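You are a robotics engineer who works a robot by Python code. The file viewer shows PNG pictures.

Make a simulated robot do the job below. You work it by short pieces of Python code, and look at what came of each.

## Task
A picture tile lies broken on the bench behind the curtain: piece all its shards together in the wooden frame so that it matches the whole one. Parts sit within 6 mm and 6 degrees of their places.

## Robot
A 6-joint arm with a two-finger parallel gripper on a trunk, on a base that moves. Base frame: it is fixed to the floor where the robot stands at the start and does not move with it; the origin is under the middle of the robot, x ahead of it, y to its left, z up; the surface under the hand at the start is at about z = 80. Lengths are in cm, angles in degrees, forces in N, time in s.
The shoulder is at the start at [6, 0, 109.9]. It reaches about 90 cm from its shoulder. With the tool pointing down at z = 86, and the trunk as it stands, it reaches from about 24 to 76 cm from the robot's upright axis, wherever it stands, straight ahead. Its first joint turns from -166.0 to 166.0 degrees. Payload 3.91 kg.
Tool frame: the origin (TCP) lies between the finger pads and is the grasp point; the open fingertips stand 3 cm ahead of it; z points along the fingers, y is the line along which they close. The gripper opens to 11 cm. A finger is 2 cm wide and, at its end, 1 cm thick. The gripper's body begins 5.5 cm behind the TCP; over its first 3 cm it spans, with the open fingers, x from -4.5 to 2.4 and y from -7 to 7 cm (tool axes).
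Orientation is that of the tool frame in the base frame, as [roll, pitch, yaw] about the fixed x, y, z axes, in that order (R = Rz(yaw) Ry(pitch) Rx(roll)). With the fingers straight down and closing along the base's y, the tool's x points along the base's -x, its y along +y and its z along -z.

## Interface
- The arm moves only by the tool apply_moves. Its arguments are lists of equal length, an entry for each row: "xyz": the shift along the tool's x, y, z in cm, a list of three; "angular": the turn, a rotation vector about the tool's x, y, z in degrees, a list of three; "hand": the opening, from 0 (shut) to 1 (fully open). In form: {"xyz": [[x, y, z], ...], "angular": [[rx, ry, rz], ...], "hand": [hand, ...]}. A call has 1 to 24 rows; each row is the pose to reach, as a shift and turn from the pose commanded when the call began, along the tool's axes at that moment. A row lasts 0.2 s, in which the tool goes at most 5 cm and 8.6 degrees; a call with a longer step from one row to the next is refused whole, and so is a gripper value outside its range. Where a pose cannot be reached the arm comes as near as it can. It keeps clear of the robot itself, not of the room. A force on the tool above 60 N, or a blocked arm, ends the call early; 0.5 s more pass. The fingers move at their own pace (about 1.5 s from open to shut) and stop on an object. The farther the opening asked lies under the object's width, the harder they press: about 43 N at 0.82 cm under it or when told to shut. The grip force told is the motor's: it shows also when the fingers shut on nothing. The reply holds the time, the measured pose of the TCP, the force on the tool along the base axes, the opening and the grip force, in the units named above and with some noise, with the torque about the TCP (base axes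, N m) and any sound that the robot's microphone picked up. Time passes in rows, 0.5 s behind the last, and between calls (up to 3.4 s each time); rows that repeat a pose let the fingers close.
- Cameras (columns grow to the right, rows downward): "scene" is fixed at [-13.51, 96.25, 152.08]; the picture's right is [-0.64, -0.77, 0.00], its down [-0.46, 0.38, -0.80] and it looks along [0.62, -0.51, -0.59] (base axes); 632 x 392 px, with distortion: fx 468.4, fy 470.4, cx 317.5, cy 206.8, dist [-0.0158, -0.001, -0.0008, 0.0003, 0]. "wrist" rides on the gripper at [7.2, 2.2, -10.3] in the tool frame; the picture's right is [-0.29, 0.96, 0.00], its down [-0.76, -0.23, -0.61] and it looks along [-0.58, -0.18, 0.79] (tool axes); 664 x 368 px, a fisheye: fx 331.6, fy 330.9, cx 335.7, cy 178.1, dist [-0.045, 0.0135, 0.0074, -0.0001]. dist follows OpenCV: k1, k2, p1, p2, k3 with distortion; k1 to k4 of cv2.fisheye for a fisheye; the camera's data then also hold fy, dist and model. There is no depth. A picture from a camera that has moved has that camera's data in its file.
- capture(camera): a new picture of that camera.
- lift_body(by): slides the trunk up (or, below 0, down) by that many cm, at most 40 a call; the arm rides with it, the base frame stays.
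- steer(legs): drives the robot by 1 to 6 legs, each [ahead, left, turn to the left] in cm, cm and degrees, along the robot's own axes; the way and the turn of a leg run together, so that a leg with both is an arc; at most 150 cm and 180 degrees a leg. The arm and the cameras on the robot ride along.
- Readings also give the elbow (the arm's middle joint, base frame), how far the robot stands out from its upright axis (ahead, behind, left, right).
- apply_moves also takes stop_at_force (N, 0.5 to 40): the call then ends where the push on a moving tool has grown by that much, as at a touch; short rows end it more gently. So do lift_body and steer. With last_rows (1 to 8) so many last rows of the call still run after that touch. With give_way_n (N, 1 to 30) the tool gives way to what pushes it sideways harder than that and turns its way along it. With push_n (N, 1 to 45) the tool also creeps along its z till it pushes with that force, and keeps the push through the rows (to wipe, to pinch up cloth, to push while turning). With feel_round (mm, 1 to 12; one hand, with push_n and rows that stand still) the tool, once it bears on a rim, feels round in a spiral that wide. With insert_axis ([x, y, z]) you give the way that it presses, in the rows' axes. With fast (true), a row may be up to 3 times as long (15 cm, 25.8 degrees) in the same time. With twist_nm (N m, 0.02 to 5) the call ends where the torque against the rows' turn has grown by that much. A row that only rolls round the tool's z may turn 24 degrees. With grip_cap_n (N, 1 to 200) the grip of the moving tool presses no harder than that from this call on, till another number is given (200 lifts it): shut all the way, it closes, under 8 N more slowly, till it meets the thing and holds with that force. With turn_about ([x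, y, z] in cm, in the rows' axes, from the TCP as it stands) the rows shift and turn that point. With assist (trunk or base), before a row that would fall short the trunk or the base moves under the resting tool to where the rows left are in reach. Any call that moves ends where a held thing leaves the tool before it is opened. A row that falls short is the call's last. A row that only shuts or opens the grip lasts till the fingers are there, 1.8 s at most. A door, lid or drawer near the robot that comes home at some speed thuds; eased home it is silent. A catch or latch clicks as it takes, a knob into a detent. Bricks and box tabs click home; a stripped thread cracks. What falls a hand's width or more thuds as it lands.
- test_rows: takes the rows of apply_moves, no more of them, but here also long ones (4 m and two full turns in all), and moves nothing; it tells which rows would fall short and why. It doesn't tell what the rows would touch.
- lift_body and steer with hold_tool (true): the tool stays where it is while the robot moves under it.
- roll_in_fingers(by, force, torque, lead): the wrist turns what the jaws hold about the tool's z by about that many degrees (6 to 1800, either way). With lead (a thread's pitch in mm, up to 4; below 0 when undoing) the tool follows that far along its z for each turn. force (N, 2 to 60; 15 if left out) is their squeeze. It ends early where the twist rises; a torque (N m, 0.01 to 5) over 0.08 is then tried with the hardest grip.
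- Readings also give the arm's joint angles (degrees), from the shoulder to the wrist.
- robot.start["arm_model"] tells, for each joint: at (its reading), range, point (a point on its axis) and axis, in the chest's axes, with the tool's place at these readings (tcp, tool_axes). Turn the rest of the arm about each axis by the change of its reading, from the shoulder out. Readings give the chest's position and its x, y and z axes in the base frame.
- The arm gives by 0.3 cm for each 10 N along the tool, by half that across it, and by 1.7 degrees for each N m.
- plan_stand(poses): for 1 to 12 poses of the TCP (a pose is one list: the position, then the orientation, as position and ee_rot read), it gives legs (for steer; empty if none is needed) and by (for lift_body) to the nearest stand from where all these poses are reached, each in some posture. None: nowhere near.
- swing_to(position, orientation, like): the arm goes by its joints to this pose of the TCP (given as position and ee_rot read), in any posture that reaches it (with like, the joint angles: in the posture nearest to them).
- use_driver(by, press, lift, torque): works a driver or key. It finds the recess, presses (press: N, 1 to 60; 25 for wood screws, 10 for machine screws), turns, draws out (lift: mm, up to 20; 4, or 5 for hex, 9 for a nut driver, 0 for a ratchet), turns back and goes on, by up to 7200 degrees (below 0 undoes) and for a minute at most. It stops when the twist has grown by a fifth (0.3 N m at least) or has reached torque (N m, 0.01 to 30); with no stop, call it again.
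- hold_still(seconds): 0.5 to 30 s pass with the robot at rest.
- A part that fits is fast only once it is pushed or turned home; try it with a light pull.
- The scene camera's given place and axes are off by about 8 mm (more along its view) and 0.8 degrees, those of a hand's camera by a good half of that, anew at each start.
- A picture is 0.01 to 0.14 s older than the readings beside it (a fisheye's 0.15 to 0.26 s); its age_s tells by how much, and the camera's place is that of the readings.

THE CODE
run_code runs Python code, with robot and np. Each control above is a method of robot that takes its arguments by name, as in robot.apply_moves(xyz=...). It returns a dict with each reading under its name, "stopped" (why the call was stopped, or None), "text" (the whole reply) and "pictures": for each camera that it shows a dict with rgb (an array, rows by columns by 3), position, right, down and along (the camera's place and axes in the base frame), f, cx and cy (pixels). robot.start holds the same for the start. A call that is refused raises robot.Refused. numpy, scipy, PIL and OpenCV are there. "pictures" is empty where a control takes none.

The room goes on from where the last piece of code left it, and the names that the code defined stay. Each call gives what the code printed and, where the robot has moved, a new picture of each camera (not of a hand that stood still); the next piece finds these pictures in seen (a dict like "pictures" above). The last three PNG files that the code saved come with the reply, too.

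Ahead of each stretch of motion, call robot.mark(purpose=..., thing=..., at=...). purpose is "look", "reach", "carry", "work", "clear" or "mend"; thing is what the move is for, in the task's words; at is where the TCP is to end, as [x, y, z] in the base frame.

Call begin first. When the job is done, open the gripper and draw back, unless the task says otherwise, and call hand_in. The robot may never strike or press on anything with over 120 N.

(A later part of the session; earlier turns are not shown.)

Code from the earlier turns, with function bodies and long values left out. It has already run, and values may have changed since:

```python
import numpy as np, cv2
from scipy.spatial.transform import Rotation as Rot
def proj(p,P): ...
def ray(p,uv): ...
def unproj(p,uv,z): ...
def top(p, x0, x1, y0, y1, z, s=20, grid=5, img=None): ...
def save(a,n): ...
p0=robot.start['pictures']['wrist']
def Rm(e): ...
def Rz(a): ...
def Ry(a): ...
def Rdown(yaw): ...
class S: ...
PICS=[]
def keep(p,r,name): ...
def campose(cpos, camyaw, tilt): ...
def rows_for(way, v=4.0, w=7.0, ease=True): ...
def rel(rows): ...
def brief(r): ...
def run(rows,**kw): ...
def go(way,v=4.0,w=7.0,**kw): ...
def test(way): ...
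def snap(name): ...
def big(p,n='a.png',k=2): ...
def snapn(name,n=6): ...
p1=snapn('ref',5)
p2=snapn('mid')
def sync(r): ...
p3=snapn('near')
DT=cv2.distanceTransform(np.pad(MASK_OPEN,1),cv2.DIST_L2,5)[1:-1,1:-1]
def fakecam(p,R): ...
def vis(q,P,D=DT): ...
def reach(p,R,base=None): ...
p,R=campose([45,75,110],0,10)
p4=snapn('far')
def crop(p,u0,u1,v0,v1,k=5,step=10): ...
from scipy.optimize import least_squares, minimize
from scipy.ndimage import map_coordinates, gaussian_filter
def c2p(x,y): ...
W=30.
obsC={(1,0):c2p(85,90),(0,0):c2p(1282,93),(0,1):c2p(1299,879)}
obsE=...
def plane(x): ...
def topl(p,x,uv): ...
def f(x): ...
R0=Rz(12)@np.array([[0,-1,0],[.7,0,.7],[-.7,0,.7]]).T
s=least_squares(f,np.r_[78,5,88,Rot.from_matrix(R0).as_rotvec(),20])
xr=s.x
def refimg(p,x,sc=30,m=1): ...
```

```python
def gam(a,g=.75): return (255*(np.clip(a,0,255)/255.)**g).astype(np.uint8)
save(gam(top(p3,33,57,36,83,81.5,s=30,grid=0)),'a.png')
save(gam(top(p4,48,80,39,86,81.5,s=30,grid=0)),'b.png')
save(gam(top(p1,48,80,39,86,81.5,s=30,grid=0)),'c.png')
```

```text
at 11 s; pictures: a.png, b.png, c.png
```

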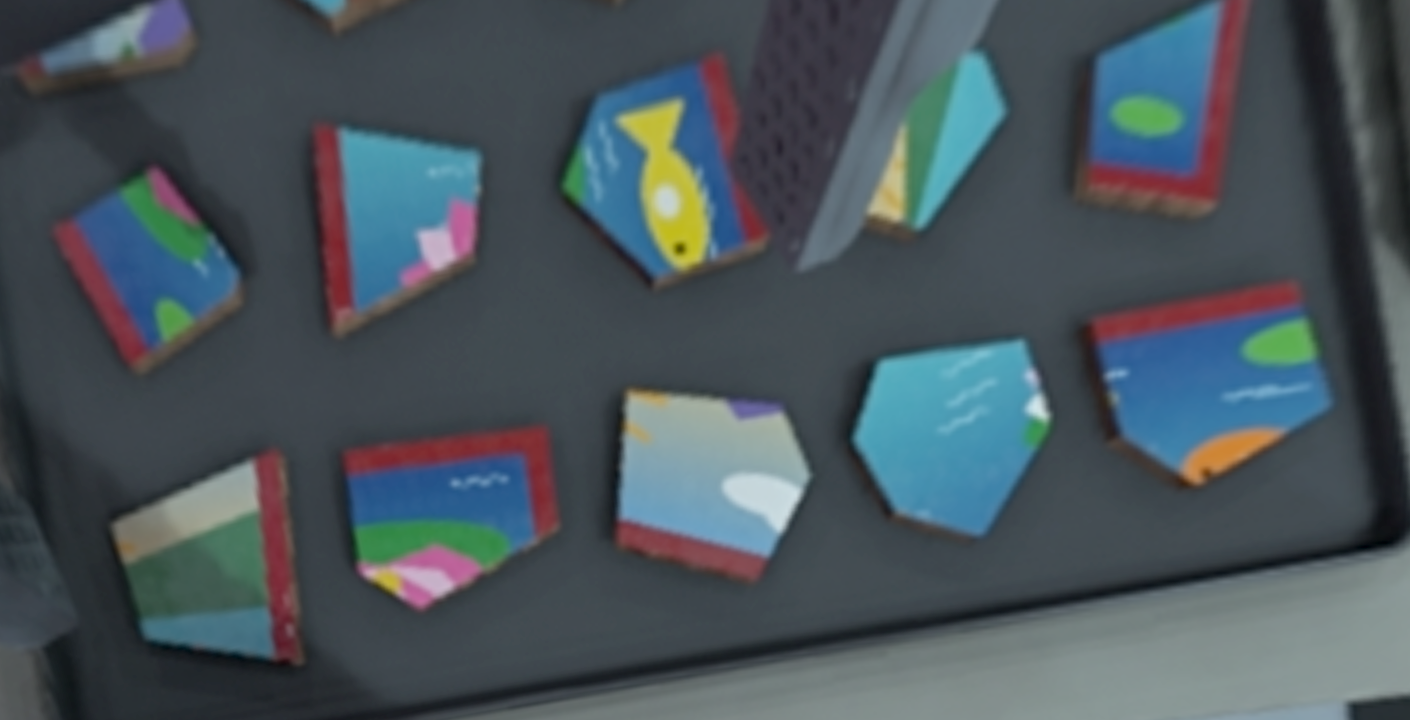

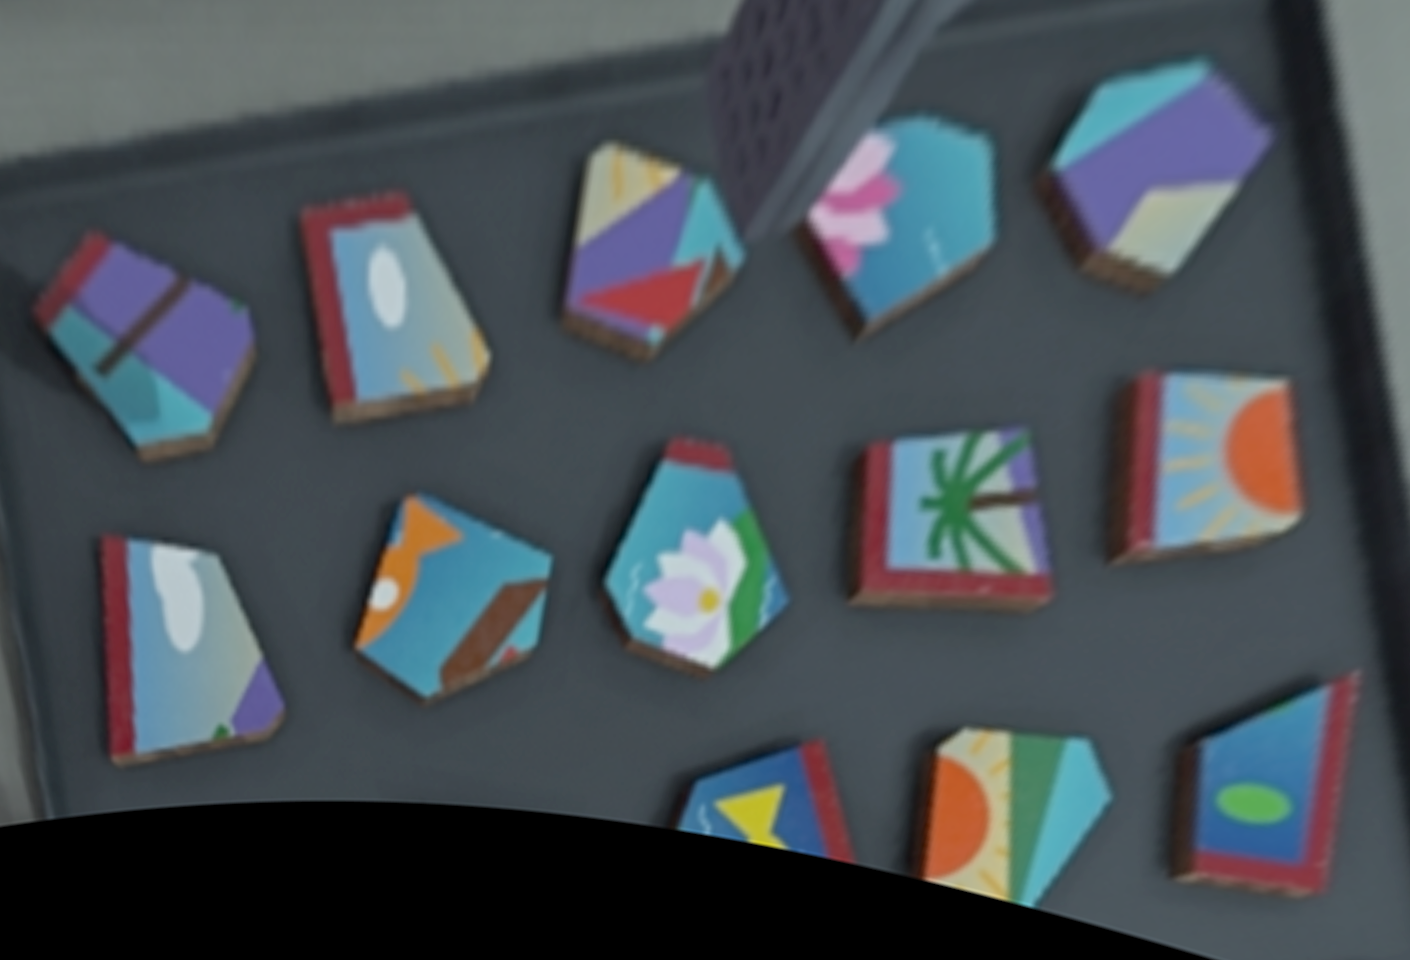

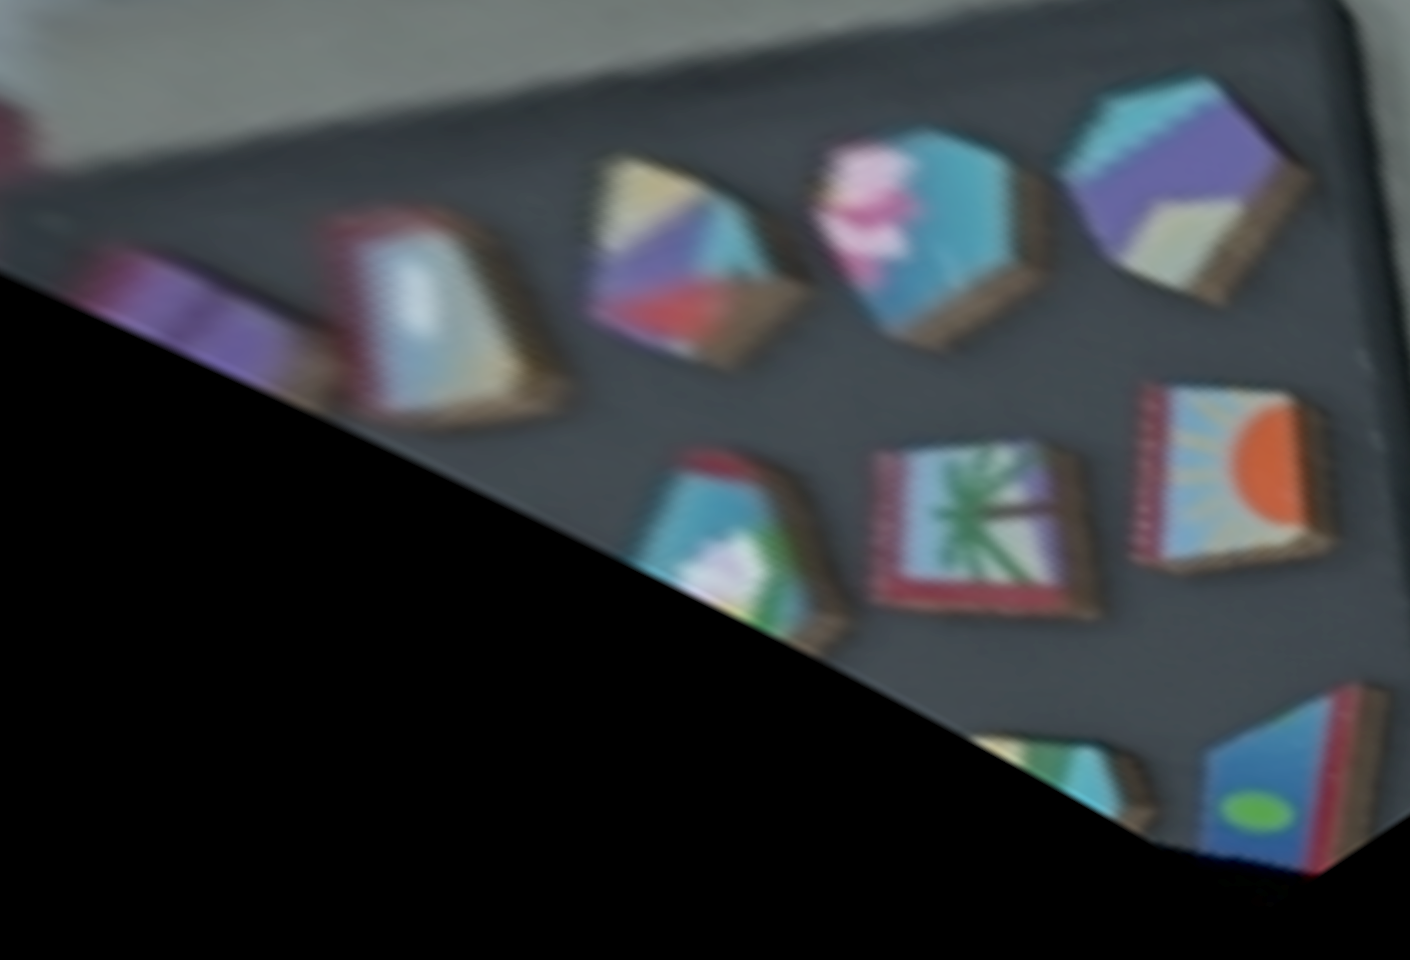

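```python
LA={'n1':[(111,524),(279,449),(297,660),(142,640)],
'n2':[(342,452),(547,427),(557,527),(421,608),(360,573)],
'n3':[(628,390),(781,403),(811,474),(757,576),(618,542)],
'n4':[(877,358),(1023,338),(1050,420),(982,535),(895,513),(853,440)],
'n5':[(1089,320),(1298,282),(1331,405),(1197,484),(1117,434)],
'm1':[(54,228),(154,166),(240,283),(136,364)],
'm2':[(314,124),(481,151),(474,254),(335,324)],
'm3':[(594,99),(721,53),(766,232),(658,277),(562,186)]}
LB={'m4':[(966,728),(1088,738),(1112,795),(1030,908),(922,893),(937,755)],
'm5':[(1200,742),(1359,672),(1323,888),(1192,872)],
'k1':[(101,536),(216,553),(284,712),(270,729),(113,756)],
'k2':[(411,494),(551,556),(538,645),(428,697),(358,647)],
'k3':[(672,437),(729,443),(788,603),(714,668),(633,640),(606,582)],
'k4':[(868,441),(1029,428),(1053,597),(860,590)],
'k5':[(1139,371),(1290,378),(1303,511),(1290,523),(1128,549)],
'f1':[(92,232),(243,304),(253,340),(211,433),(141,447),(36,313)],
'f2':[(301,209),(405,191),(490,355),(476,381),(333,403)],
'f3':[(608,141),(708,180),(745,256),(657,344),(566,306),(592,156)],
'f4':[(808,212),(830,140),(920,114),(991,138),(995,240),(868,323)],
'f5':[(1053,165),(1103,85),(1208,58),(1274,132),(1169,274),(1100,250)]}
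def area(P): x,y=P.T;return .5*np.sum(x*np.roll(y,-1)-y*np.roll(x,-1))
def cent(P):
    x,y=P.T;c=x*np.roll(y,-1)-y*np.roll(x,-1);return np.array([((x+np.roll(x,-1))*c).sum(),((y+np.roll(y,-1))*c).sum()])/(3*c.sum())
def rot2(a): a=np.radians(a);return np.array([[np.cos(a),-np.sin(a)],[np.sin(a),np.cos(a)]])
def normals(P):
    E=np.roll(P,-1,0)-P;E=E/np.linalg.norm(E,axis=1)[:,None];N=np.c_[E[:,1],-E[:,0]];return N,(N*P).sum(1)
def sdist(P,Q):
    N,d=normals(P);return (Q@N.T-d).max(-1)
SH={}
for L,p,x1,y1 in((LA,p3,57,83),(LB,p4,80,86)):
    for k,v in L.items():
        v=np.array(v,float);P=np.c_[x1-v[:,1]/30,y1-v[:,0]/30]
        if area(P)<0:P=P[::-1]
        SH[k]=dict(P0=P,view=p)
print('area',sum(area(s['P0']) for s in SH.values()))
SC=20
REF=refimg(p1,xr,SC,2).astype(np.float32)   # 34x24 cm
def feat(c):
    l=np.log(c+12.);m=l.mean(-1,keepdims=True);return np.concatenate([(l-m)*1.0,m*0.25],-1)
RF=feat(REF).astype(np.float32)
def r2pix(q): return np.stack([(q[...,0]+17)*SC-.5,(12-q[...,1])*SC-.5],-1)
def samp(img,uv):
    uv=uv.astype(np.float32);sh=uv.shape[:-1];u=uv.reshape(-1,1,2)
    if len(u)>30000:
        return np.concatenate([samp(img,u[i:i+30000,0]) for i in range(0,len(u),30000)]).reshape(sh+img.shape[2:])
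    return cv2.remap(img,u[...,0],u[...,1],cv2.INTER_LINEAR,borderMode=cv2.BORDER_REPLICATE).reshape(sh+img.shape[2:])
RFs=cv2.resize(RF,None,fx=.4,fy=.4,interpolation=cv2.INTER_AREA)
for k,s in SH.items():
    P=s['P0'];c=cent(P);p=s['view'];im=cv2.GaussianBlur(p['rgb'].astype(np.float32),(0,0),.5);best=[]
    g=(np.arange(73)-36)/8.;G=np.stack(np.meshgrid(g,-g),-1)
    for a in range(0,360,4):
        Wd=c+G@rot2(a).T
        P3=np.dstack([Wd,np.full(Wd.shape[:2],81.5)]);uv=proj(p,P3)
        m=((sdist(P,Wd)<-.15)&(samp(DT,uv)>2)&(uv[...,1]>1)).astype(np.float32)
        T=feat(samp(im,uv)).astype(np.float32)
        Rp=cv2.copyMakeBorder(RFs,20,20,20,20,cv2.BORDER_REPLICATE)
        e=cv2.matchTemplate(Rp,T,cv2.TM_SQDIFF,mask=np.dstack([m]*4))/m.sum()
        i,j=np.unravel_index(e.argmin(),e.shape);best.append((e.min(),a,(j+36-20+.5)/8-17,12-(i+36-20+.5)/8))
    best.sort();b=best[0];s['a']=b[1];s['t']=np.array(b[2:]);s['c']=c
    o=[x for x in best if abs((x[1]-b[1]+180)%360-180)>25 or np.hypot(x[2]-b[2],x[3]-b[3])>2][0]
    print(k,np.round(b,3),round(float(o[0]),3))
def mosaic(sc=40):
    U=(np.arange(32*sc)+.5)/sc-16;V=11-(np.arange(22*sc)+.5)/sc;G=np.stack(np.meshgrid(U,V),-1);o=np.full(G.shape[:2]+(3,),200,np.uint8)
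    for k,s in SH.items():
        Wd=s['c']+(G-s['t'])@rot2(s['a']).T;m=sdist(s['P0'],Wd)<0
        o[m]=gam(samp(s['view']['rgb'],proj(s['view'],np.c_[Wd[m],np.full(m.sum(),81.5)])))
    for k,s in SH.items(): cv2.putText(o,k,(int((s['t'][0]+16)*sc)-12,int((11-s['t'][1])*sc)),0,.7,(0,0,0),2)
    cv2.rectangle(o,(sc,sc),(31*sc,21*sc),(0,0,0),1)
    return o
save(mosaic(),'a.png')
```

```text
area 592.0061111111117
n1 [3.2000e-02 2.7600e+02 1.2562e+01 2.9380e+00] 0.086
n2 [ 1.9000e-02  9.6000e+01 -1.1438e+01 -7.6880e+00] 0.265
n3 [ 1.300e-02  7.600e+01 -1.880e-01  7.188e+00] 0.064
n4 [ 2.500e-02  3.000e+02  4.688e+00 -2.188e+00] 0.029
n5 [ 4.000e-02  1.000e+02  5.620e-01 -7.438e+00] 0.231
m1 [ 3.100e-02  2.120e+02 -5.562e+00 -7.812e+00] 0.131
m2 [ 7.4000e-02  2.7600e+02 -1.2688e+01 -2.9380e+00] 0.102
m3 [ 0.029 16.     7.312 -7.312] 0.218
m4 [3.400e-02 3.440e+02 6.812e+00 2.438e+00] 0.099
m5 [ 1.7000e-02  2.6000e+02  1.2938e+01 -6.9380e+00] 0.197
k1 [ 0.029  4.    -6.812  7.688] 0.11
k2 [ 3.100e-02  1.440e+02 -1.688e+00 -2.188e+00] 0.262
k3 [ 5.0000e-03  3.4800e+02  1.1188e+01 -2.3120e+00] 0.083
k4 [ 1.7000e-02  3.5600e+02 -1.2438e+01  7.0620e+00] 0.138
k5 [5.200e-02 3.560e+02 5.688e+00 7.438e+00] 0.118
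f1 [ 4.300e-02  2.360e+02 -8.562e+00  2.062e+00] 0.051
f2 [ 0.067  8.    11.188  7.812] 0.087
f3 [1.500e-02 3.440e+02 9.380e-01 2.312e+00] 0.126
f4 [ 1.4000e-02  1.5200e+02 -1.0188e+01 -2.4380e+00] 0.015
f5 [ 6.000e-03  1.240e+02 -5.188e+00  2.688e+00] 0.039
at 11 s; pictures: a.png
```

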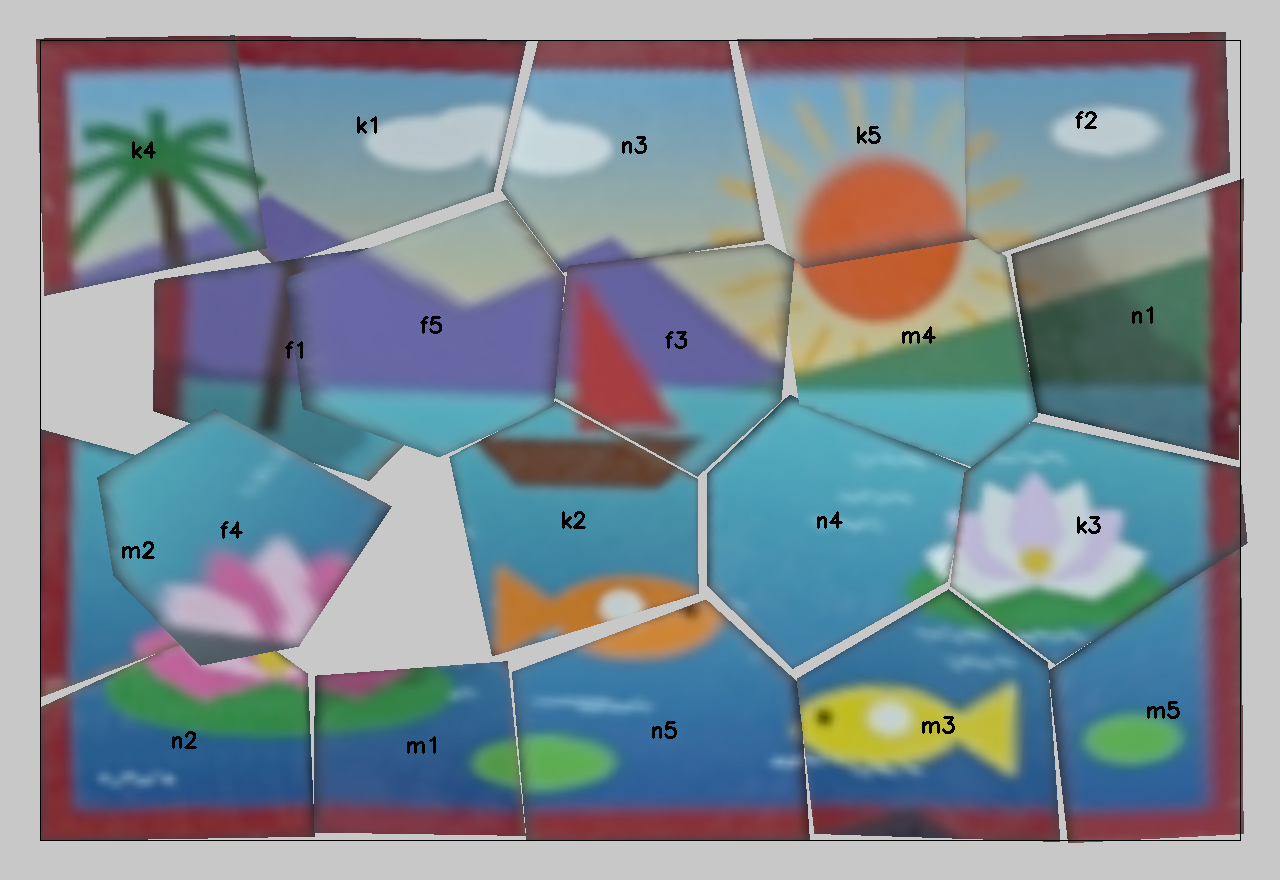

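```python
for k,t0 in(('f1',(-11.7,2.0)),('f4',(-7.3,-2.6))):
    s=SH[k];P=s['P0'];c=s['c'];p=s['view'];im=cv2.GaussianBlur(p['rgb'].astype(np.float32),(0,0),.5);best=[]
    for a in range(0,360,3):
        Wd=c+G@rot2(a).T
        uv=proj(p,np.dstack([Wd,np.full(Wd.shape[:2],81.5)]))
        m=((sdist(P,Wd)<-.15)&(samp(DT,uv)>2)).astype(np.float32)
        T=feat(samp(im,uv)).astype(np.float32)
        e=cv2.matchTemplate(Rp,T,cv2.TM_SQDIFF,mask=np.dstack([m]*4))/m.sum()
        ii,jj=np.mgrid[:e.shape[0],:e.shape[1]];X=(jj+16.5)/8-17;Y=12-(ii+16.5)/8
        e[np.hypot(X-t0[0],Y-t0[1])>1]=9;i,j=np.unravel_index(e.argmin(),e.shape);best.append((e.min(),a,X[i,j],Y[i,j]))
    best.sort();b=best[0];s['a']=b[1];s['t']=np.array(b[2:]);print(k,b)
names=list(SH)
def clip(P,n,d,lab,l):
    o=[];ol=[]
    for i in range(len(P)):
        a,b=P[i],P[(i+1)%len(P)];da,db=a@n-d,b@n-d
        if da<=0:
            o.append(a);ol.append(lab[i])
            if db>0:o.append(a+(b-a)*da/(da-db));ol.append(l)
        elif db<=0:o.append(a+(b-a)*da/(da-db));ol.append(lab[i])
    return np.array(o),ol
def cell(seeds,i,g=0,Wt=30,Ht=20,gb=0):
    a=Wt/2-gb;b=Ht/2-gb
    P=np.array([[-a,-b],[a,-b],[a,b],[-a,b]]);lab=['B','R','T','L']
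    for j in np.argsort(np.linalg.norm(seeds-seeds[i],axis=1))[1:13]:
        n=seeds[j]-seeds[i];n=n/np.linalg.norm(n);P,lab=clip(P,n,n@(seeds[i]+seeds[j])/2-g,lab,names[j])
    return P,lab
# outline points (labelled)
for k,s in SH.items():
    P=s['P0'];Q=[]
    for i in range(len(P)):
        a,b=P[i],P[(i+1)%len(P)];n=max(int(np.linalg.norm(b-a)/1.2),1)
        Q+=[a+(b-a)*(u+.5)/n for u in range(n)]
    s['Q']=np.array(Q)
def f(x):
    seeds=x[:40].reshape(20,2);e=[]
    for i,k in enumerate(names):
        s=SH[k];t=x[40+3*i:42+3*i];a=x[42+3*i]
        P,_=cell(seeds,i,x[100]);e.append(sdist(P,t+(s['Q']-s['c'])@rot2(a)*x[101]))
        e.append((t-s['t'])*.05);e.append([(a-s['a'])*.003])
    return np.concatenate(e)
x0=np.r_[np.array([SH[k]['t'] for k in names]).ravel(),np.array([[*SH[k]['t'],SH[k]['a']] for k in names]).ravel(),0.02,1]
so=least_squares(f,x0,loss='soft_l1',f_scale=.08,max_nfev=40);x=so.x;print(np.std(so.fun),x[100:])
seeds=x[:40].reshape(20,2)
for i,k in enumerate(names): SH[k]['t']=x[40+3*i:42+3*i];SH[k]['a']=x[42+3*i]
o=mosaic()
for i in range(20):
    P,_=cell(seeds,i);cv2.polylines(o,[np.c_[(P[:,0]+16)*40,(11-P[:,1])*40].astype(np.int32)],True,(255,255,0),1)
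save(o,'a.png')
```

```text
f1 (np.float32(0.04772539), 234, np.float64(-11.3125), np.float64(1.9375))
f4 (np.float32(0.01549925), 201, np.float64(-7.0625), np.float64(-2.8125))
0.04309555711136292 [0.12003842 0.9743208 ]
at 11 s; pictures: a.png
```

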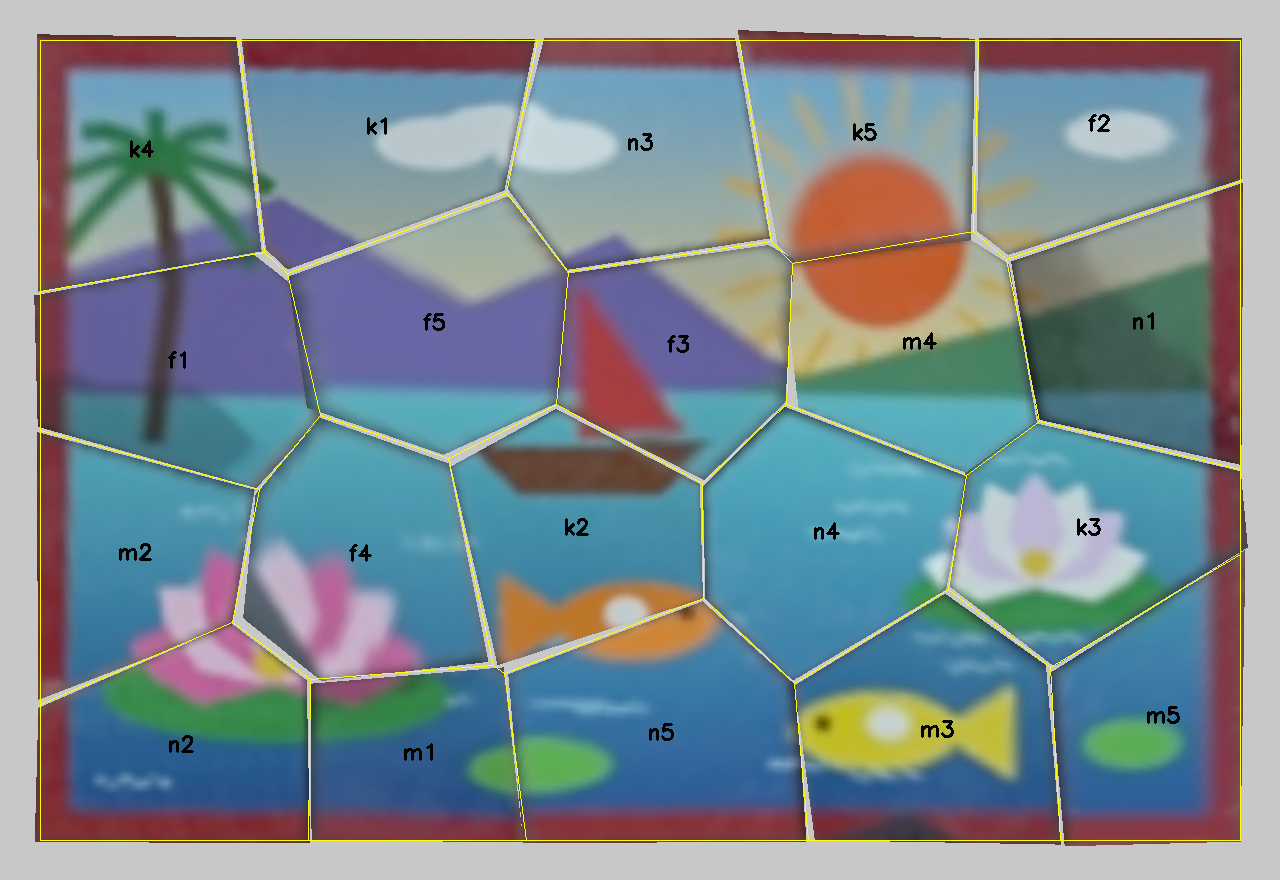

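```python
save(np.vstack([gam(crop(p2,30,280,55,130,5)),gam(crop(p2,30,280,190,260,5))]),'a.png')
save(gam(crop(p0,260,560,0,190,4)),'b.png')
```

```text
at 11 s; pictures: a.png, b.png
```

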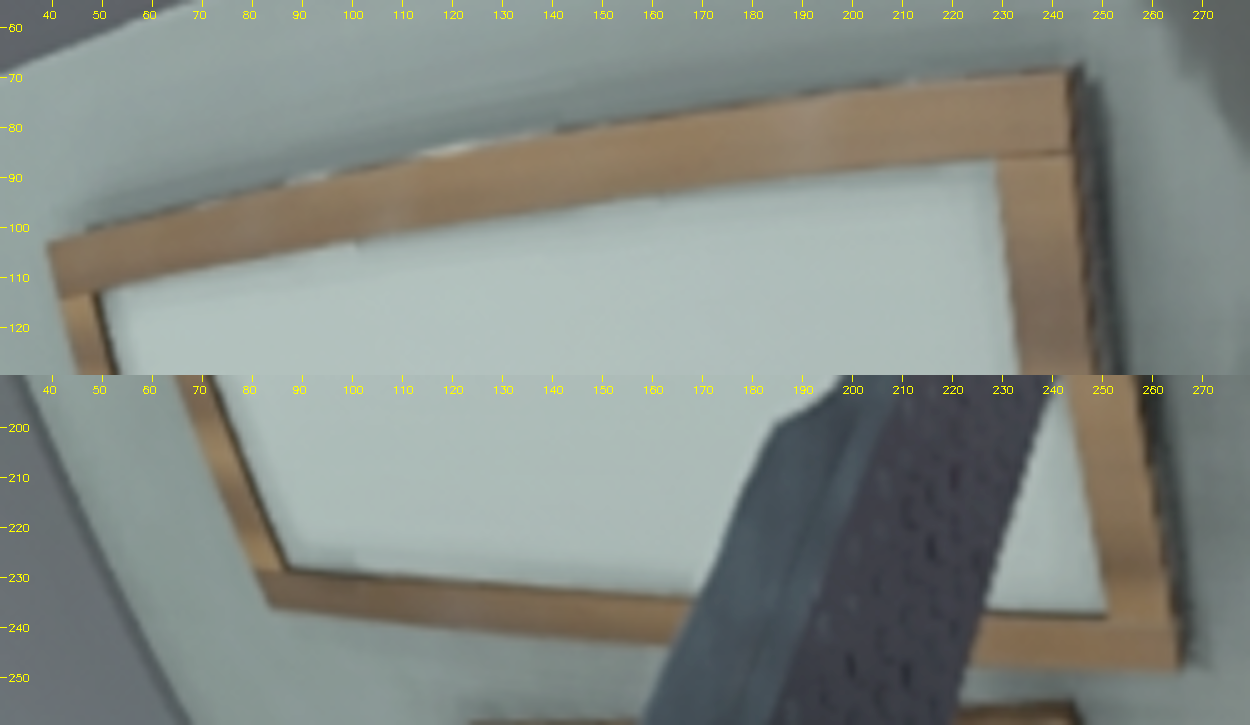

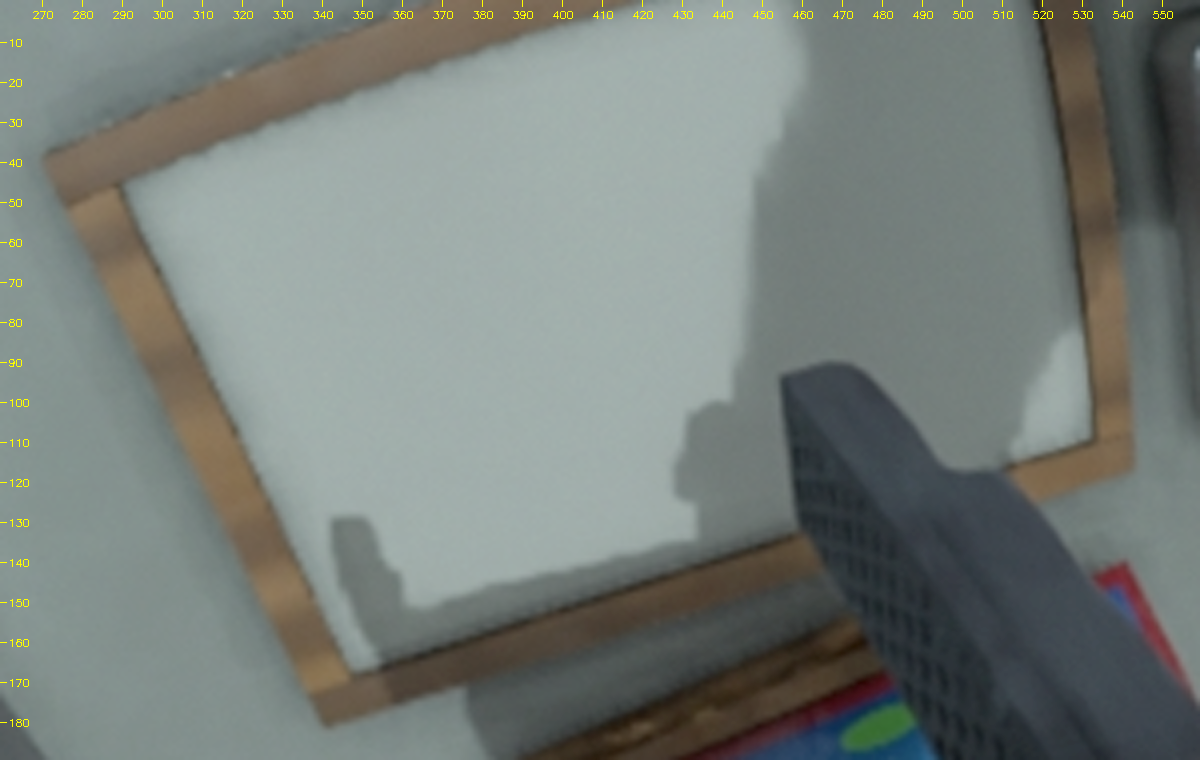

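```python
src=r'''
from scipy.sparse import lil_matrix, csr_matrix
import scipy.sparse as sps
class Model: pass
def cam_axes(p): return np.stack([p['right'],p['down'],p['along']],1)
def orth(A):
    u,s,vt=np.linalg.svd(A);return u@vt
def corr(p):
    """camera with the fitted mount (and, if fitted, the view's own small offset)"""
    A=orth(cam_axes(p));q=dict(p);V=M.val
    pos=p['position']+A@V['cdt'];A=A@Rot.from_rotvec(np.radians(V['cdr'])).as_matrix()
    k=('view',p['name'])
    if k in V:
        pos=pos+V[k][:3];A=Rot.from_rotvec(np.radians(V[k][3:])).as_matrix()@A
    k=('base',p.get('base',0))
    if k in V:
        b=V[k];piv=np.r_[p['bxy'],80];Rb=Rot.from_rotvec(np.radians(b[3:])).as_matrix();pos=piv+Rb@(pos-piv)+b[:3];A=Rb@A
    q['position']=pos;q['right'],q['down'],q['along']=A.T;return q
def lines(k):
    """edge lines of a shard in tile coordinates"""
    V=M.val;i=names.index(k);sd=V['seeds'].reshape(20,2);ks=V['ks'][0];N=[];D=[]
    for l in M.lab[k]:
        if l in 'BRTL':
            n=np.array({'B':(0,-1.),'R':(1.,0),'T':(0,1.),'L':(-1.,0)}[l]);d=(10 if l in 'BT' else 15)*ks-V['gap'][1]
        else:
            j=names.index(l);n=sd[j]-sd[i];n=n/np.hypot(*n);d=n@(sd[i]+sd[j])/2-V['gap'][0]
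        N.append(n);D.append(d)
    return np.array(N),np.array(D)+V[('eo',k)]
def poly(k):
    N,D=lines(k);keep_=list(range(len(N)))
    return np.array([np.linalg.solve(N[[i-1,i]],D[[i-1,i]]) for i in keep_])
def place(k,pose,Q): return pose[:2]+(Q-M.c[k])@rot2(pose[2]).T
def fr2w(Q):
    f=M.val['frame'];return f[:2]+np.asarray(Q)@rot2(f[2]-90).T
def w2fr(Q):
    f=M.val['frame'];return (np.asarray(Q)-f[:2])@rot2(f[2]-90)
def edge_pts(q,img,A,B,nrm,dt,Rs=2.0,Ro=None,step=2.,trim=2.5,occ=None,sign=0):
    """subpixel edge points near the 3D segment A-B; nrm is the outward normal"""
    L=np.linalg.norm(proj(q,A)-proj(q,B))
    n=int((L-2*trim)/step)
    if n<1: return np.zeros((0,2)),np.zeros(0),np.zeros(0)
    u=(trim+(np.arange(n)+.5)*(L-2*trim)/n)/L;P=A+u[:,None]*(B-A)
    uv=proj(q,P);t=proj(q,P+(B-A)*1e-3)-uv;t/=np.linalg.norm(t,axis=1)[:,None];nn=np.c_[t[:,1],-t[:,0]]
    sc=((proj(q,P+nrm*.01)-uv)*nn).sum(1)/.01;nn*=np.sign(sc)[:,None];sc=np.abs(sc)
    ok=(uv[:,0]>4)&(uv[:,0]<659)&(uv[:,1]>4)&(uv[:,1]<363)&((P-q['position'])@q['along']>0)
    ok&=samp(dt,np.clip(uv,0,700))>Rs+1.5
    if occ is not None: ok&=~occ(P)
    if not ok.any(): return np.zeros((0,2)),np.zeros(0),np.zeros(0)
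    uv,t,nn,sc=uv[ok],t[ok],nn[ok],sc[ok]
    Ro=Rs if Ro is None else Ro
    s=np.arange(-Rs-1,Ro+1.01,.25)
    pr=0
    for o in(-1,0,1):
        c=uv[:,None]+nn[:,None]*s[None,:,None]+t[:,None]*o*.8
        pr=pr+np.stack([map_coordinates(img[...,ch],[c[...,1],c[...,0]],order=3,prefilter=False,mode='nearest') for ch in range(3)],-1)/3
    dp=pr[:,6:]-pr[:,:-6];g=np.linalg.norm(dp,axis=-1);sg=s[3:-3]
    if sign: g=np.maximum(sign*dp.sum(-1),0)/1.7
    i=g.argmax(1);ok=(i>0)&(i<len(sg)-1);i=np.clip(i,1,len(sg)-2);r=np.arange(len(i))
    a,b,c=g[r,i-1],g[r,i],g[r,i+1];off=sg[i]+.25*.5*(a-c)/np.minimum(a-2*b+c,-1e-6)
    ok&=b>14
    return (uv+nn*off[:,None])[ok],sc[ok],b[ok]
def sidew(q,Pm,nrm,h):
    """pixel width of the visible side face at an edge"""
    if (q['position']-Pm)@nrm<=0: return 0.
    t=proj(q,Pm+np.cross([0,0,1.],nrm)*.01)-proj(q,Pm);t/=np.linalg.norm(t)
    d=proj(q,Pm-[0,0,h])-proj(q,Pm);return abs(d[0]*t[1]-d[1]*t[0])
def crays(p,uv):
    e=dict(p);e['right'],e['down'],e['along']=np.eye(3);return ray(e,uv)
def fimg(p):
    if 'fimg' not in p: p['fimg']=p['rgb'].astype(np.float32)
    return p['fimg']
def meas_shard(p,k,pose,z,Rs=2.,q=None,occ=None,only=None):
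    q=corr(p) if q is None else q;P=place(k,pose,poly(k));N=lines(k)[0]@rot2(pose[2]).T;out=[]
    for i in range(len(P)):
        if only is not None and i not in only: continue
        A=np.r_[P[i],z];B=np.r_[P[(i+1)%len(P)],z];n=np.r_[N[i],0];sw=sidew(q,(A+B)/2,n,M.th)
        uv,sc,g=edge_pts(q,fimg(p),A,B,n,p.get('dt',DT),Rs,None if sw<2.5 else min(Rs,max(sw/2,1.2)+(Rs-2 if Rs>2 else 0)*.5),occ=occ)
        if len(uv): out.append((i,uv,sc*(.4 if .7<sw<3 else 1)*np.clip(g/50,.4,1)))
    if not out: return None
    return dict(e=np.concatenate([[i]*len(u) for i,u,s in out]),r=crays(p,np.concatenate([u for i,u,s in out])),w=np.concatenate([s for i,u,s in out]),uv=np.concatenate([u for i,u,s in out]))
FN=np.array([(0,-1.),(1,0),(0,1),(-1,0)])
def meas_frame(p,Rs=2.,occ=None):
    q=corr(p);V=M.val;Wf,Hf,rw=V['fsize'];zf,zr=V['fz'];out=[]
    for outer in(0,1):
        a=Wf/2+rw*outer;b=Hf/2+rw*outer;C=fr2w(np.array([[-a,-b],[a,-b],[a,b],[-a,b]]))
        for i in range(4):
            n=np.r_[FN[i]@rot2(V['frame'][2]-90).T,0];A2,B2=C[i],C[(i+1)%4]
            face=(q['position'][:2]-A2)@n[:2]>0
            if outer and face: continue
            low=(not outer) and (not face)
            z=zf if low else zr
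            uv,sc,g=edge_pts(q,fimg(p),np.r_[A2,z],np.r_[B2,z],n,p.get('dt',DT),Rs,step=5,trim=4,occ=occ,sign=1 if outer else -1)
            if len(uv): out.append((i+4*outer,low,uv,sc))
    if not out: return None
    return dict(e=np.concatenate([[o[0]]*len(o[2]) for o in out]),low=np.concatenate([[o[1]]*len(o[2]) for o in out]),r=crays(p,np.concatenate([o[2] for o in out])),w=np.concatenate([o[3] for o in out]),uv=np.concatenate([o[2] for o in out]))
def hit(q,r,z):
    d=r@cam_axes(q).T;return q['position'][:2]+d[:,:2]*((z-q['position'][2])/d[:,2])[:,None]
def res_shard(q,m,k,pose,z,ln=None):
    N,D=lines(k) if ln is None else ln;Q=(hit(q,m['r'],z)-pose[:2])@rot2(pose[2])+M.c[k]
    return ((Q*N[m['e']]).sum(1)-D[m['e']])*m['w']
def res_frame(q,m):
    V=M.val;Wf,Hf,rw=V['fsize'];Q=w2fr(hit(q,m['r'],np.where(m['low'],V['fz'][0],V['fz'][1])));e=m['e']
    return ((Q*FN[e%4]).sum(1)-np.where(e%2,Wf/2,Hf/2)-rw*(e//4)+np.where(e<4,-1,1)*V['fb'][0]/m['w'])*m['w']
def bundle(obs,free,iters=6,verbose=True):
    """obs: list of dict(p,keys,fn); Gauss-Newton with block-wise numeric Jacobians and a Cauchy loss"""
    V=M.val;free=[k for k in free if k in V];off={};n=0
    for k in free: off[k]=n;n+=len(V[k])
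    for it in range(iters):
        H=np.zeros((n,n));g=np.zeros(n);allr=[]
        for o in obs:
            p=o['p'];q=corr(p);r=o['fn'](q);allr.append(r);w=1/(1+(r/.45)**2)/o.get('sig',.6)**2
            ck=[k for k in('cdt','cdr',('view',p['name']),('base',p.get('base',0))) if k in off]
            ks=ck+[k for k in o['keys'] if k in off];J=[];idx=[]
            for k in ks:
                for j in (o['sub'][k] if k in o.get('sub',{}) else range(len(V[k]))):
                    V[k][j]+=1e-4
                    if k in ck:
                        c=p.setdefault('_c',{}); kk=(k,j)
                        if c.get('it')!=(M.stamp,it): c.clear();c['it']=(M.stamp,it)
                        if kk not in c: c[kk]=corr(p)
                        r2=o['fn'](c[kk])
                    else: r2=o['fn'](q)
                    V[k][j]-=1e-4;J.append((r2-r)/1e-4);idx.append(off[k]+j)
            if not idx: continue
            J=np.array(J);idx=np.array(idx);H[np.ix_(idx,idx)]+=(J*w)@J.T;g[idx]+=(J*w)@r
        for k in free:
            mu,sg=M.prior.get(k,(V[k],10.));sl=slice(off[k],off[k]+len(V[k]));iw=np.ones(len(V[k]))/np.asarray(sg,float)**2
            H[sl,sl]+=np.diag(iw);g[sl]+=iw*(V[k]-mu)
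        d=-np.linalg.solve(H,g)
        for k in free: V[k]+=d[off[k]:off[k]+len(V[k])]
    M.stamp+=1
    C=np.sqrt(np.diag(np.linalg.inv(H)));M.sd={k:C[off[k]:off[k]+len(V[k])] for k in free}
    r=np.concatenate(allr)
    if verbose: print('n',len(r),'mad px',round(1.48*np.median(np.abs(r)),3),'step',np.abs(d).max().round(4))
def show(*ks):
    for k in ks: print(k,np.round(M.val[k],3),'+-',np.round(M.sd.get(k,0),3))
def ob_shard(p,k,key,zkey,Rs=2.,occ=None,only=None):
    V=M.val;m=meas_shard(p,k,V[key],V[zkey][0],Rs,occ=occ,only=only)
    if m is None or len(m['e'])<8: return []
    sub=[2*names.index(l)+j for l in [k]+M.lab[k] if l in names for j in(0,1)]
    return [dict(p=p,m=m,k=k,key=key,keys=[key,zkey,'seeds','gap','ks',('eo',k)],sub={'seeds':sub},fn=lambda q:res_shard(q,m,k,M.val[key],M.val[zkey][0]))]
def ob_frame(p,Rs=2.,occ=None):
    m=meas_frame(p,Rs,occ)
    if m is None or len(m['e'])<5: return []
    return [dict(p=p,m=m,keys=['frame','fsize','fz','fb'],fn=lambda q:res_frame(q,m))]
def addview(p,base,sig=(.03,.03,.03,.06,.06,.06)):
    p['base']=base;p['bxy']=M.bxy[base];k=('view',p['name']);M.val[k]=np.zeros(6);M.prior[k]=(np.zeros(6),np.array(sig))
def overlay(p,items,k=2,box=None,frame=False,pts=()):
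    q=corr(p);u0,u1,v0,v1=box or (0,664,0,368)
    im=gam(cv2.resize(p['rgb'][v0:v1,u0:u1],None,fx=k,fy=k,interpolation=cv2.INTER_CUBIC))
    def draw(P,z,col):
        Pd=np.concatenate([P[i]+np.linspace(0,1,12)[:,None]*(P[(i+1)%len(P)]-P[i]) for i in range(len(P))])
        uv=(proj(q,np.c_[Pd,np.full(len(Pd),z)])-[u0,v0]+.5)*k-.5
        cv2.polylines(im,[(uv*16).astype(np.int32)],True,col,1,cv2.LINE_AA,4)
    for P,z,col in items: draw(P,z,col)
    if frame:
        Wf,Hf,rw=M.val['fsize']
        for o in(0,rw): draw(fr2w(np.array([[-1,-1],[1,-1],[1,1],[-1,1]])*[Wf/2+o,Hf/2+o]),M.val['fz'][1],(255,0,255))
    for uv in pts:
        for a in (uv-[u0,v0]+.5)*k-.5: cv2.circle(im,(int(round(a[0])),int(round(a[1]))),1,(255,0,0),-1)
    return im
'''
exec(src)
M=Model();M.val={};M.prior={};M.lab={};M.c={};M.th=.8;M.stamp=0;M.sd={}
def par(k,v,sg): M.val[k]=np.array(v,float).ravel();M.prior[k]=(M.val[k].copy(),sg)
par('cdt',[0,0,0],.3);par('cdr',[0,0,0],.3);par('seeds',seeds,.5);par('ks',[1],.0001);par('gap',[.06,.04],.1);par('zt',[81.8],1.)
par('frame',[56.3,1.5,5],5.);par('fsize',[31,21,2],1.);par('fz',[80.3,80.7],1.);par('fb',[0],.15)
M.bxy={0:np.array([-.44,.4]),1:np.array([-2.59,35.65])}
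par(('base',1),np.zeros(6),np.array([.3,.3,.05,.05,.05,.2]))
for i,k in enumerate(names):
    P,lab=cell(seeds,i,.06);Ls=np.linalg.norm(np.roll(P,-1,0)-P,axis=1);M.lab[k]=[l for l,a in zip(lab,Ls) if a>.12];M.c[k]=cent(P);par(('eo',k),np.zeros(len(M.lab[k])),.015)
    s=SH[k];par(('tray',k),[*(s['c']+rot2(s['a'])@(M.c[k]-s['t'])),s['a']],np.array([3,3,30.]))
    print(k,M.lab[k],Ls.round(1))
p0=PICS[0];p0['name']='start'
for p,b in((p0,0),(p1,0),(p2,0),(p3,1),(p4,1)): addview(p,b)
# coarse start from a few hand-marked points
def tri(obs):
    A=np.zeros((3,3));b=np.zeros(3)
    for p,uv in obs:
        q=corr(p);d=ray(q,np.array(uv,float));Pm=np.eye(3)-np.outer(d,d);A+=Pm;b+=Pm@q['position']
    X=np.linalg.solve(A,b);return X,[np.round(proj(corr(p),X)-uv,1) for p,uv in obs]
print(tri([(p0,(270.3,37.5)),(p2,(38.8,103))]),tri([(p0,(341,181)),(p2,(83.5,236))]),tri([(p0,(543,116.5)),(p2,(265,248))]))
def tp(p,x1,y1,px): return proj(p,np.array([x1-px[1]/30,y1-px[0]/30,81.5]))
print(tri([(p3,tp(p3,57,83,(1147,116))),(p4,tp(p4,80,86,(1254,803)))]),tri([(p1,tp(p1,80,86,(1256,812))),(p0,(650.5,27.5))]),tri([(p1,tp(p1,80,86,(1256,812))),(p4,tp(p4,80,86,(1254,803)))]))
```

```text
n1 ['R', 'f2', 'm4', 'k3'] [7.1 6.1 4.  5.1]
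n2 ['B', 'm1', 'f4', 'm2', 'L'] [6.7 4.  2.4 5.2 3.3]
n3 ['T', 'k1', 'f5', 'f3', 'k5'] [4.9 3.9 2.4 5.  5.1]
n4 ['m3', 'k3', 'm4', 'f3', 'k2', 'n5'] [4.5 2.8 4.8 2.8 2.8 3. ]
n5 ['B', 'm3', 'n4', 'k2', 'm1'] [6.9 3.9 3.1 5.2 4.2]
m1 ['B', 'n5', 'k2', 'f4', 'n2'] [5.3 4.2 0.3 4.5 4. ]
m2 ['f4', 'f1', 'L', 'n2'] [3.3 5.6 6.7 5.2]
m3 ['B', 'm5', 'k3', 'n4', 'n5'] [6.2 4.3 3.2 4.4 3.9]
m4 ['k5', 'f3', 'n4', 'k3', 'n1', 'f2'] [4.5 3.4 4.8 2.2 4.1 1. ]
m5 ['B', 'R', 'k3', 'm3'] [4.4 7.1 5.4 4.3]
k1 ['T', 'k4', 'f1', 'f5', 'n3'] [7.4 5.3 0.7 5.7 3.9]
k2 ['f3', 'f5', 'f4', 'm1', 'n5', 'n4'] [4.1 3.  5.2 0.3 5.2 2.8]
k3 ['m5', 'R', 'n1', 'm4', 'n4', 'm3'] [5.5 2.  5.1 2.2 2.8 3.2]
k4 ['T', 'L', 'f1', 'k1'] [4.9 6.2 5.6 5.3]
k5 ['f2', 'T', 'n3', 'f3', 'm4'] [4.7 5.9 5.1 0.7 4.5]
f1 ['k4', 'L', 'm2', 'f4', 'f5', 'k1'] [5.7 3.4 5.7 2.3 3.6 0.7]
f2 ['R', 'T', 'k5', 'm4', 'n1'] [3.5 6.5 4.8 1.  6.1]
f3 ['n3', 'f5', 'k2', 'n4', 'm4', 'k5'] [5.1 3.3 4.  2.8 3.5 0.7]
f4 ['k2', 'f5', 'f1', 'm2', 'n2', 'm1'] [5.2 3.3 2.3 3.3 2.4 4.5]
f5 ['f3', 'n3', 'k1', 'f1', 'f4', 'k2'] [3.3 2.4 5.7 3.6 3.3 3. ]
(array([ 45.01157457, -15.90444711,  81.98127171]), [array([0.4, 0.8]), array([-0.1, -0.7])]) (array([ 68.50799852, -14.03402531,  81.78624594]), [array([0.2, 0.6]), array([-0. , -0.5])]) (array([65.71780546, 19.31733301, 81.49701598]), [array([0. , 0.1]), array([-0. , -0.1])])
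(array([52.95910794, 44.96112131, 82.02325754]), [array([-0.8,  0.9]), array([ 0.7, -1.3])]) (array([52.8335177 , 43.24447979, 82.08900405]), [array([-0. , -0.1]), array([0.1, 0.1])]) (array([53.08476147, 44.2109352 , 81.48402975]), [array([-0.5,  0.8]), array([-0.3, -1.2])])
at 11 s; pictures: none, as the robot has not moved
```

```python
def patch(q,c,h,z,s=10):
    g=(np.arange(int(2*h*s)+1)-int(h*s))/s;G=np.stack(np.meshgrid(g,g,indexing='ij'),-1)+c
    uv=proj(q,np.dstack([G,np.full(G.shape[:2],z)]));ok=(uv[...,0]>1)&(uv[...,0]<662)&(uv[...,1]>1)&(uv[...,1]<366)&(samp(q.get('dt',DT),uv)>2)
    return samp(fimg(q),uv),ok,G
PT={}
for k,s in SH.items():
    T,ok,G2=patch(s['view'],s['c'],4,81.5);m=(ok&(sdist(s['P0'],G2)<-.1))
    PT[k]=[(s['view'],proj(s['view'],np.r_[s['c'],81.5]))]
    for p in(p0,p1,p2,p3,p4):
        if p is s['view']: continue
        I,ok2,_=patch(p,s['c'],6.5,81.5)
        e=cv2.matchTemplate(I,T,cv2.TM_CCOEFF_NORMED,mask=np.dstack([m.astype(np.float32)]*3));e=np.nan_to_num(e,posinf=0,neginf=0)
        i,j=np.unravel_index(e.argmax(),e.shape)
        if ok2[i:i+81,j:j+81][m].mean()>.9 and e.max()>.8:
            d=np.array([i-25,j-25])/10;PT[k].append((p,proj(p,np.r_[s['c']+d,81.5])));print(k,p['name'],d,round(float(e.max()),2))
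obs=[]
def ob_pt(p,key,uv,zkey=None,zi=0):
    uv=np.array(uv,float)
    return dict(p=p,keys=[key,zkey],sig=.7,fn=lambda q:.4*(proj(q,np.r_[M.val[key][:2],M.val[zkey][zi]])-uv))
for k,v in PT.items():
    if len(v)>1:
        par(('pt',k),SH[k]['c'],50.);obs+=[ob_pt(p,('pt',k),uv,'zt') for p,uv in v]
for i,(X,v) in enumerate([((45,-16),[(p0,(270.3,37.5)),(p2,(38.8,103))]),((68.5,-14),[(p0,(341,181)),(p2,(83.5,236))]),((65.7,19.3),[(p0,(543,116.5)),(p2,(265,248))])]):
    par(('pt',i),X,50.);obs+=[ob_pt(p,('pt',i),uv,'fz',1) for p,uv in v]
M.val['fz'][:]=[81.2,81.6];M.prior['fz']=(M.val['fz'].copy(),2.)
M.prior[('base',1)]=(np.zeros(6),np.array([1,1,.05,.05,.05,.6]))
bundle(obs,['cdt','cdr','zt','fz',('base',1)]+[k for k in M.val if k[0] in('pt','view')],iters=25)
show('cdt','cdr','zt','fz',('base',1),('pt',0),('pt',1),('pt',2))
```

```text
n1 mid [-0.1 -1. ] 0.86
n2 mid [-0.1 -0.9] 0.98
n3 mid [-0.1 -0.8] 0.99
n4 mid [-0.2 -0.7] 0.94
m1 mid [-0.2 -1.1] 0.91
m2 mid [-0.2 -1. ] 0.97
m5 start [-0.2 -0.5] 0.98
m5 near [-0.1  0.6] 0.99
k1 mid [-0.6 -1.1] 0.94
k4 ref [-0.4 -0.4] 0.92
k5 start [-0.5 -0.6] 0.97
k5 ref [-0.5 -0.2] 0.97
f2 ref [-0.4 -1. ] 0.91
f3 ref [-0.5 -0.8] 0.93
f4 ref [-0.5 -0.5] 0.94
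f5 start [-0.7 -0.7] 0.94
f5 ref [-0.6 -0.3] 0.95
n 74 mad px 0.094 step 0.0
cdt [-0.106 -0.165 -0.092] +- [0.265 0.253 0.233]
cdr [0.009 0.067 0.189] +- [0.255 0.19  0.166]
zt [81.639] +- [0.4]
fz [81.2   81.781] +- [2.    0.421]
('base', 1) [-0.115 -0.744 -0.006 -0.002  0.008 -0.102] +- [0.278 0.493 0.05  0.05  0.049 0.372]
('pt', 0) [ 44.77  -15.921] +- [0.353 0.363]
('pt', 1) [ 68.2   -14.021] +- [0.511 0.396]
('pt', 2) [65.35  19.244] +- [0.46 0.35]
at 11 s; pictures: none, as the robot has not moved
```

```python
V=M.val
for k,s in SH.items():
    uv=proj(s['view'],np.r_[V[('tray',k)][:2],81.5]);V[('tray',k)][:2]=unproj(corr(s['view']),uv,V['zt'][0])[:2]
a,b,c=V[('pt',0)],V[('pt',1)],V[('pt',2)];V['frame'][:]=[*(a+c)/2,np.degrees(np.arctan2(*(b-a)[::-1]))]
V['fsize'][:]=[np.linalg.norm(c-b)-3.6,np.linalg.norm(b-a)-3.6,1.8];V['fz'][0]=V['fz'][1]-.4
for k in list(V):
    if k[0]=='pt': del V[k]
GEO=['seeds','gap']+[('eo',k) for k in names]
def freekeys(): return [k for k in M.val if k!='ks']
for Rs in(3.5,2.5,2,2):
    obs=[]
    for p in(p0,p1,p2,p3,p4):
        obs+=ob_frame(p,Rs) if p is not p1 else []
        for k in names:
            if np.linalg.norm(V[('tray',k)][:2]-p['position'][:2])<(62 if p in (p0,) or p is p1 else 48) if False else np.linalg.norm(V[('tray',k)][:2]-p['position'][:2])<60: obs+=ob_shard(p,k,('tray',k),'zt',Rs)
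    bundle(obs,freekeys(),iters=3)
show('cdt','cdr','zt','fz','fb','fsize','frame','gap',('base',1))
save(overlay(p3,[(place(k,V[('tray',k)],poly(k)),V['zt'][0],(255,255,0)) for k in names],4,(90,450,50,270)),'a.png')
save(overlay(p2,[(place(k,V[('tray',k)],poly(k)),V['zt'][0],(255,255,0)) for k in names],2,frame=True),'b.png')
```

```text
n 2102 mad px 0.118 step 0.0847
n 2182 mad px 0.109 step 0.0193
n 2202 mad px 0.108 step 0.0066
n 2204 mad px 0.108 step 0.0019
cdt [-0.509 -0.475 -0.236] +- [0.148 0.121 0.106]
cdr [-0.165  0.258  0.297] +- [0.076 0.063 0.077]
zt [81.486] +- [0.175]
fz [81.436 81.801] +- [0.157 0.159]
fb [-0.033] +- [0.144]
fsize [29.904 19.901  1.806] +- [0.067 0.058 0.048]
frame [54.941  1.448  4.752] +- [0.122 0.156 0.105]
gap [0.026 0.013] +- [0.019 0.055]
('base', 1) [-0.016 -0.593  0.004  0.028  0.022 -0.004] +- [0.098 0.168 0.044 0.044 0.041 0.084]
at 11 s; pictures: a.png, b.png
```

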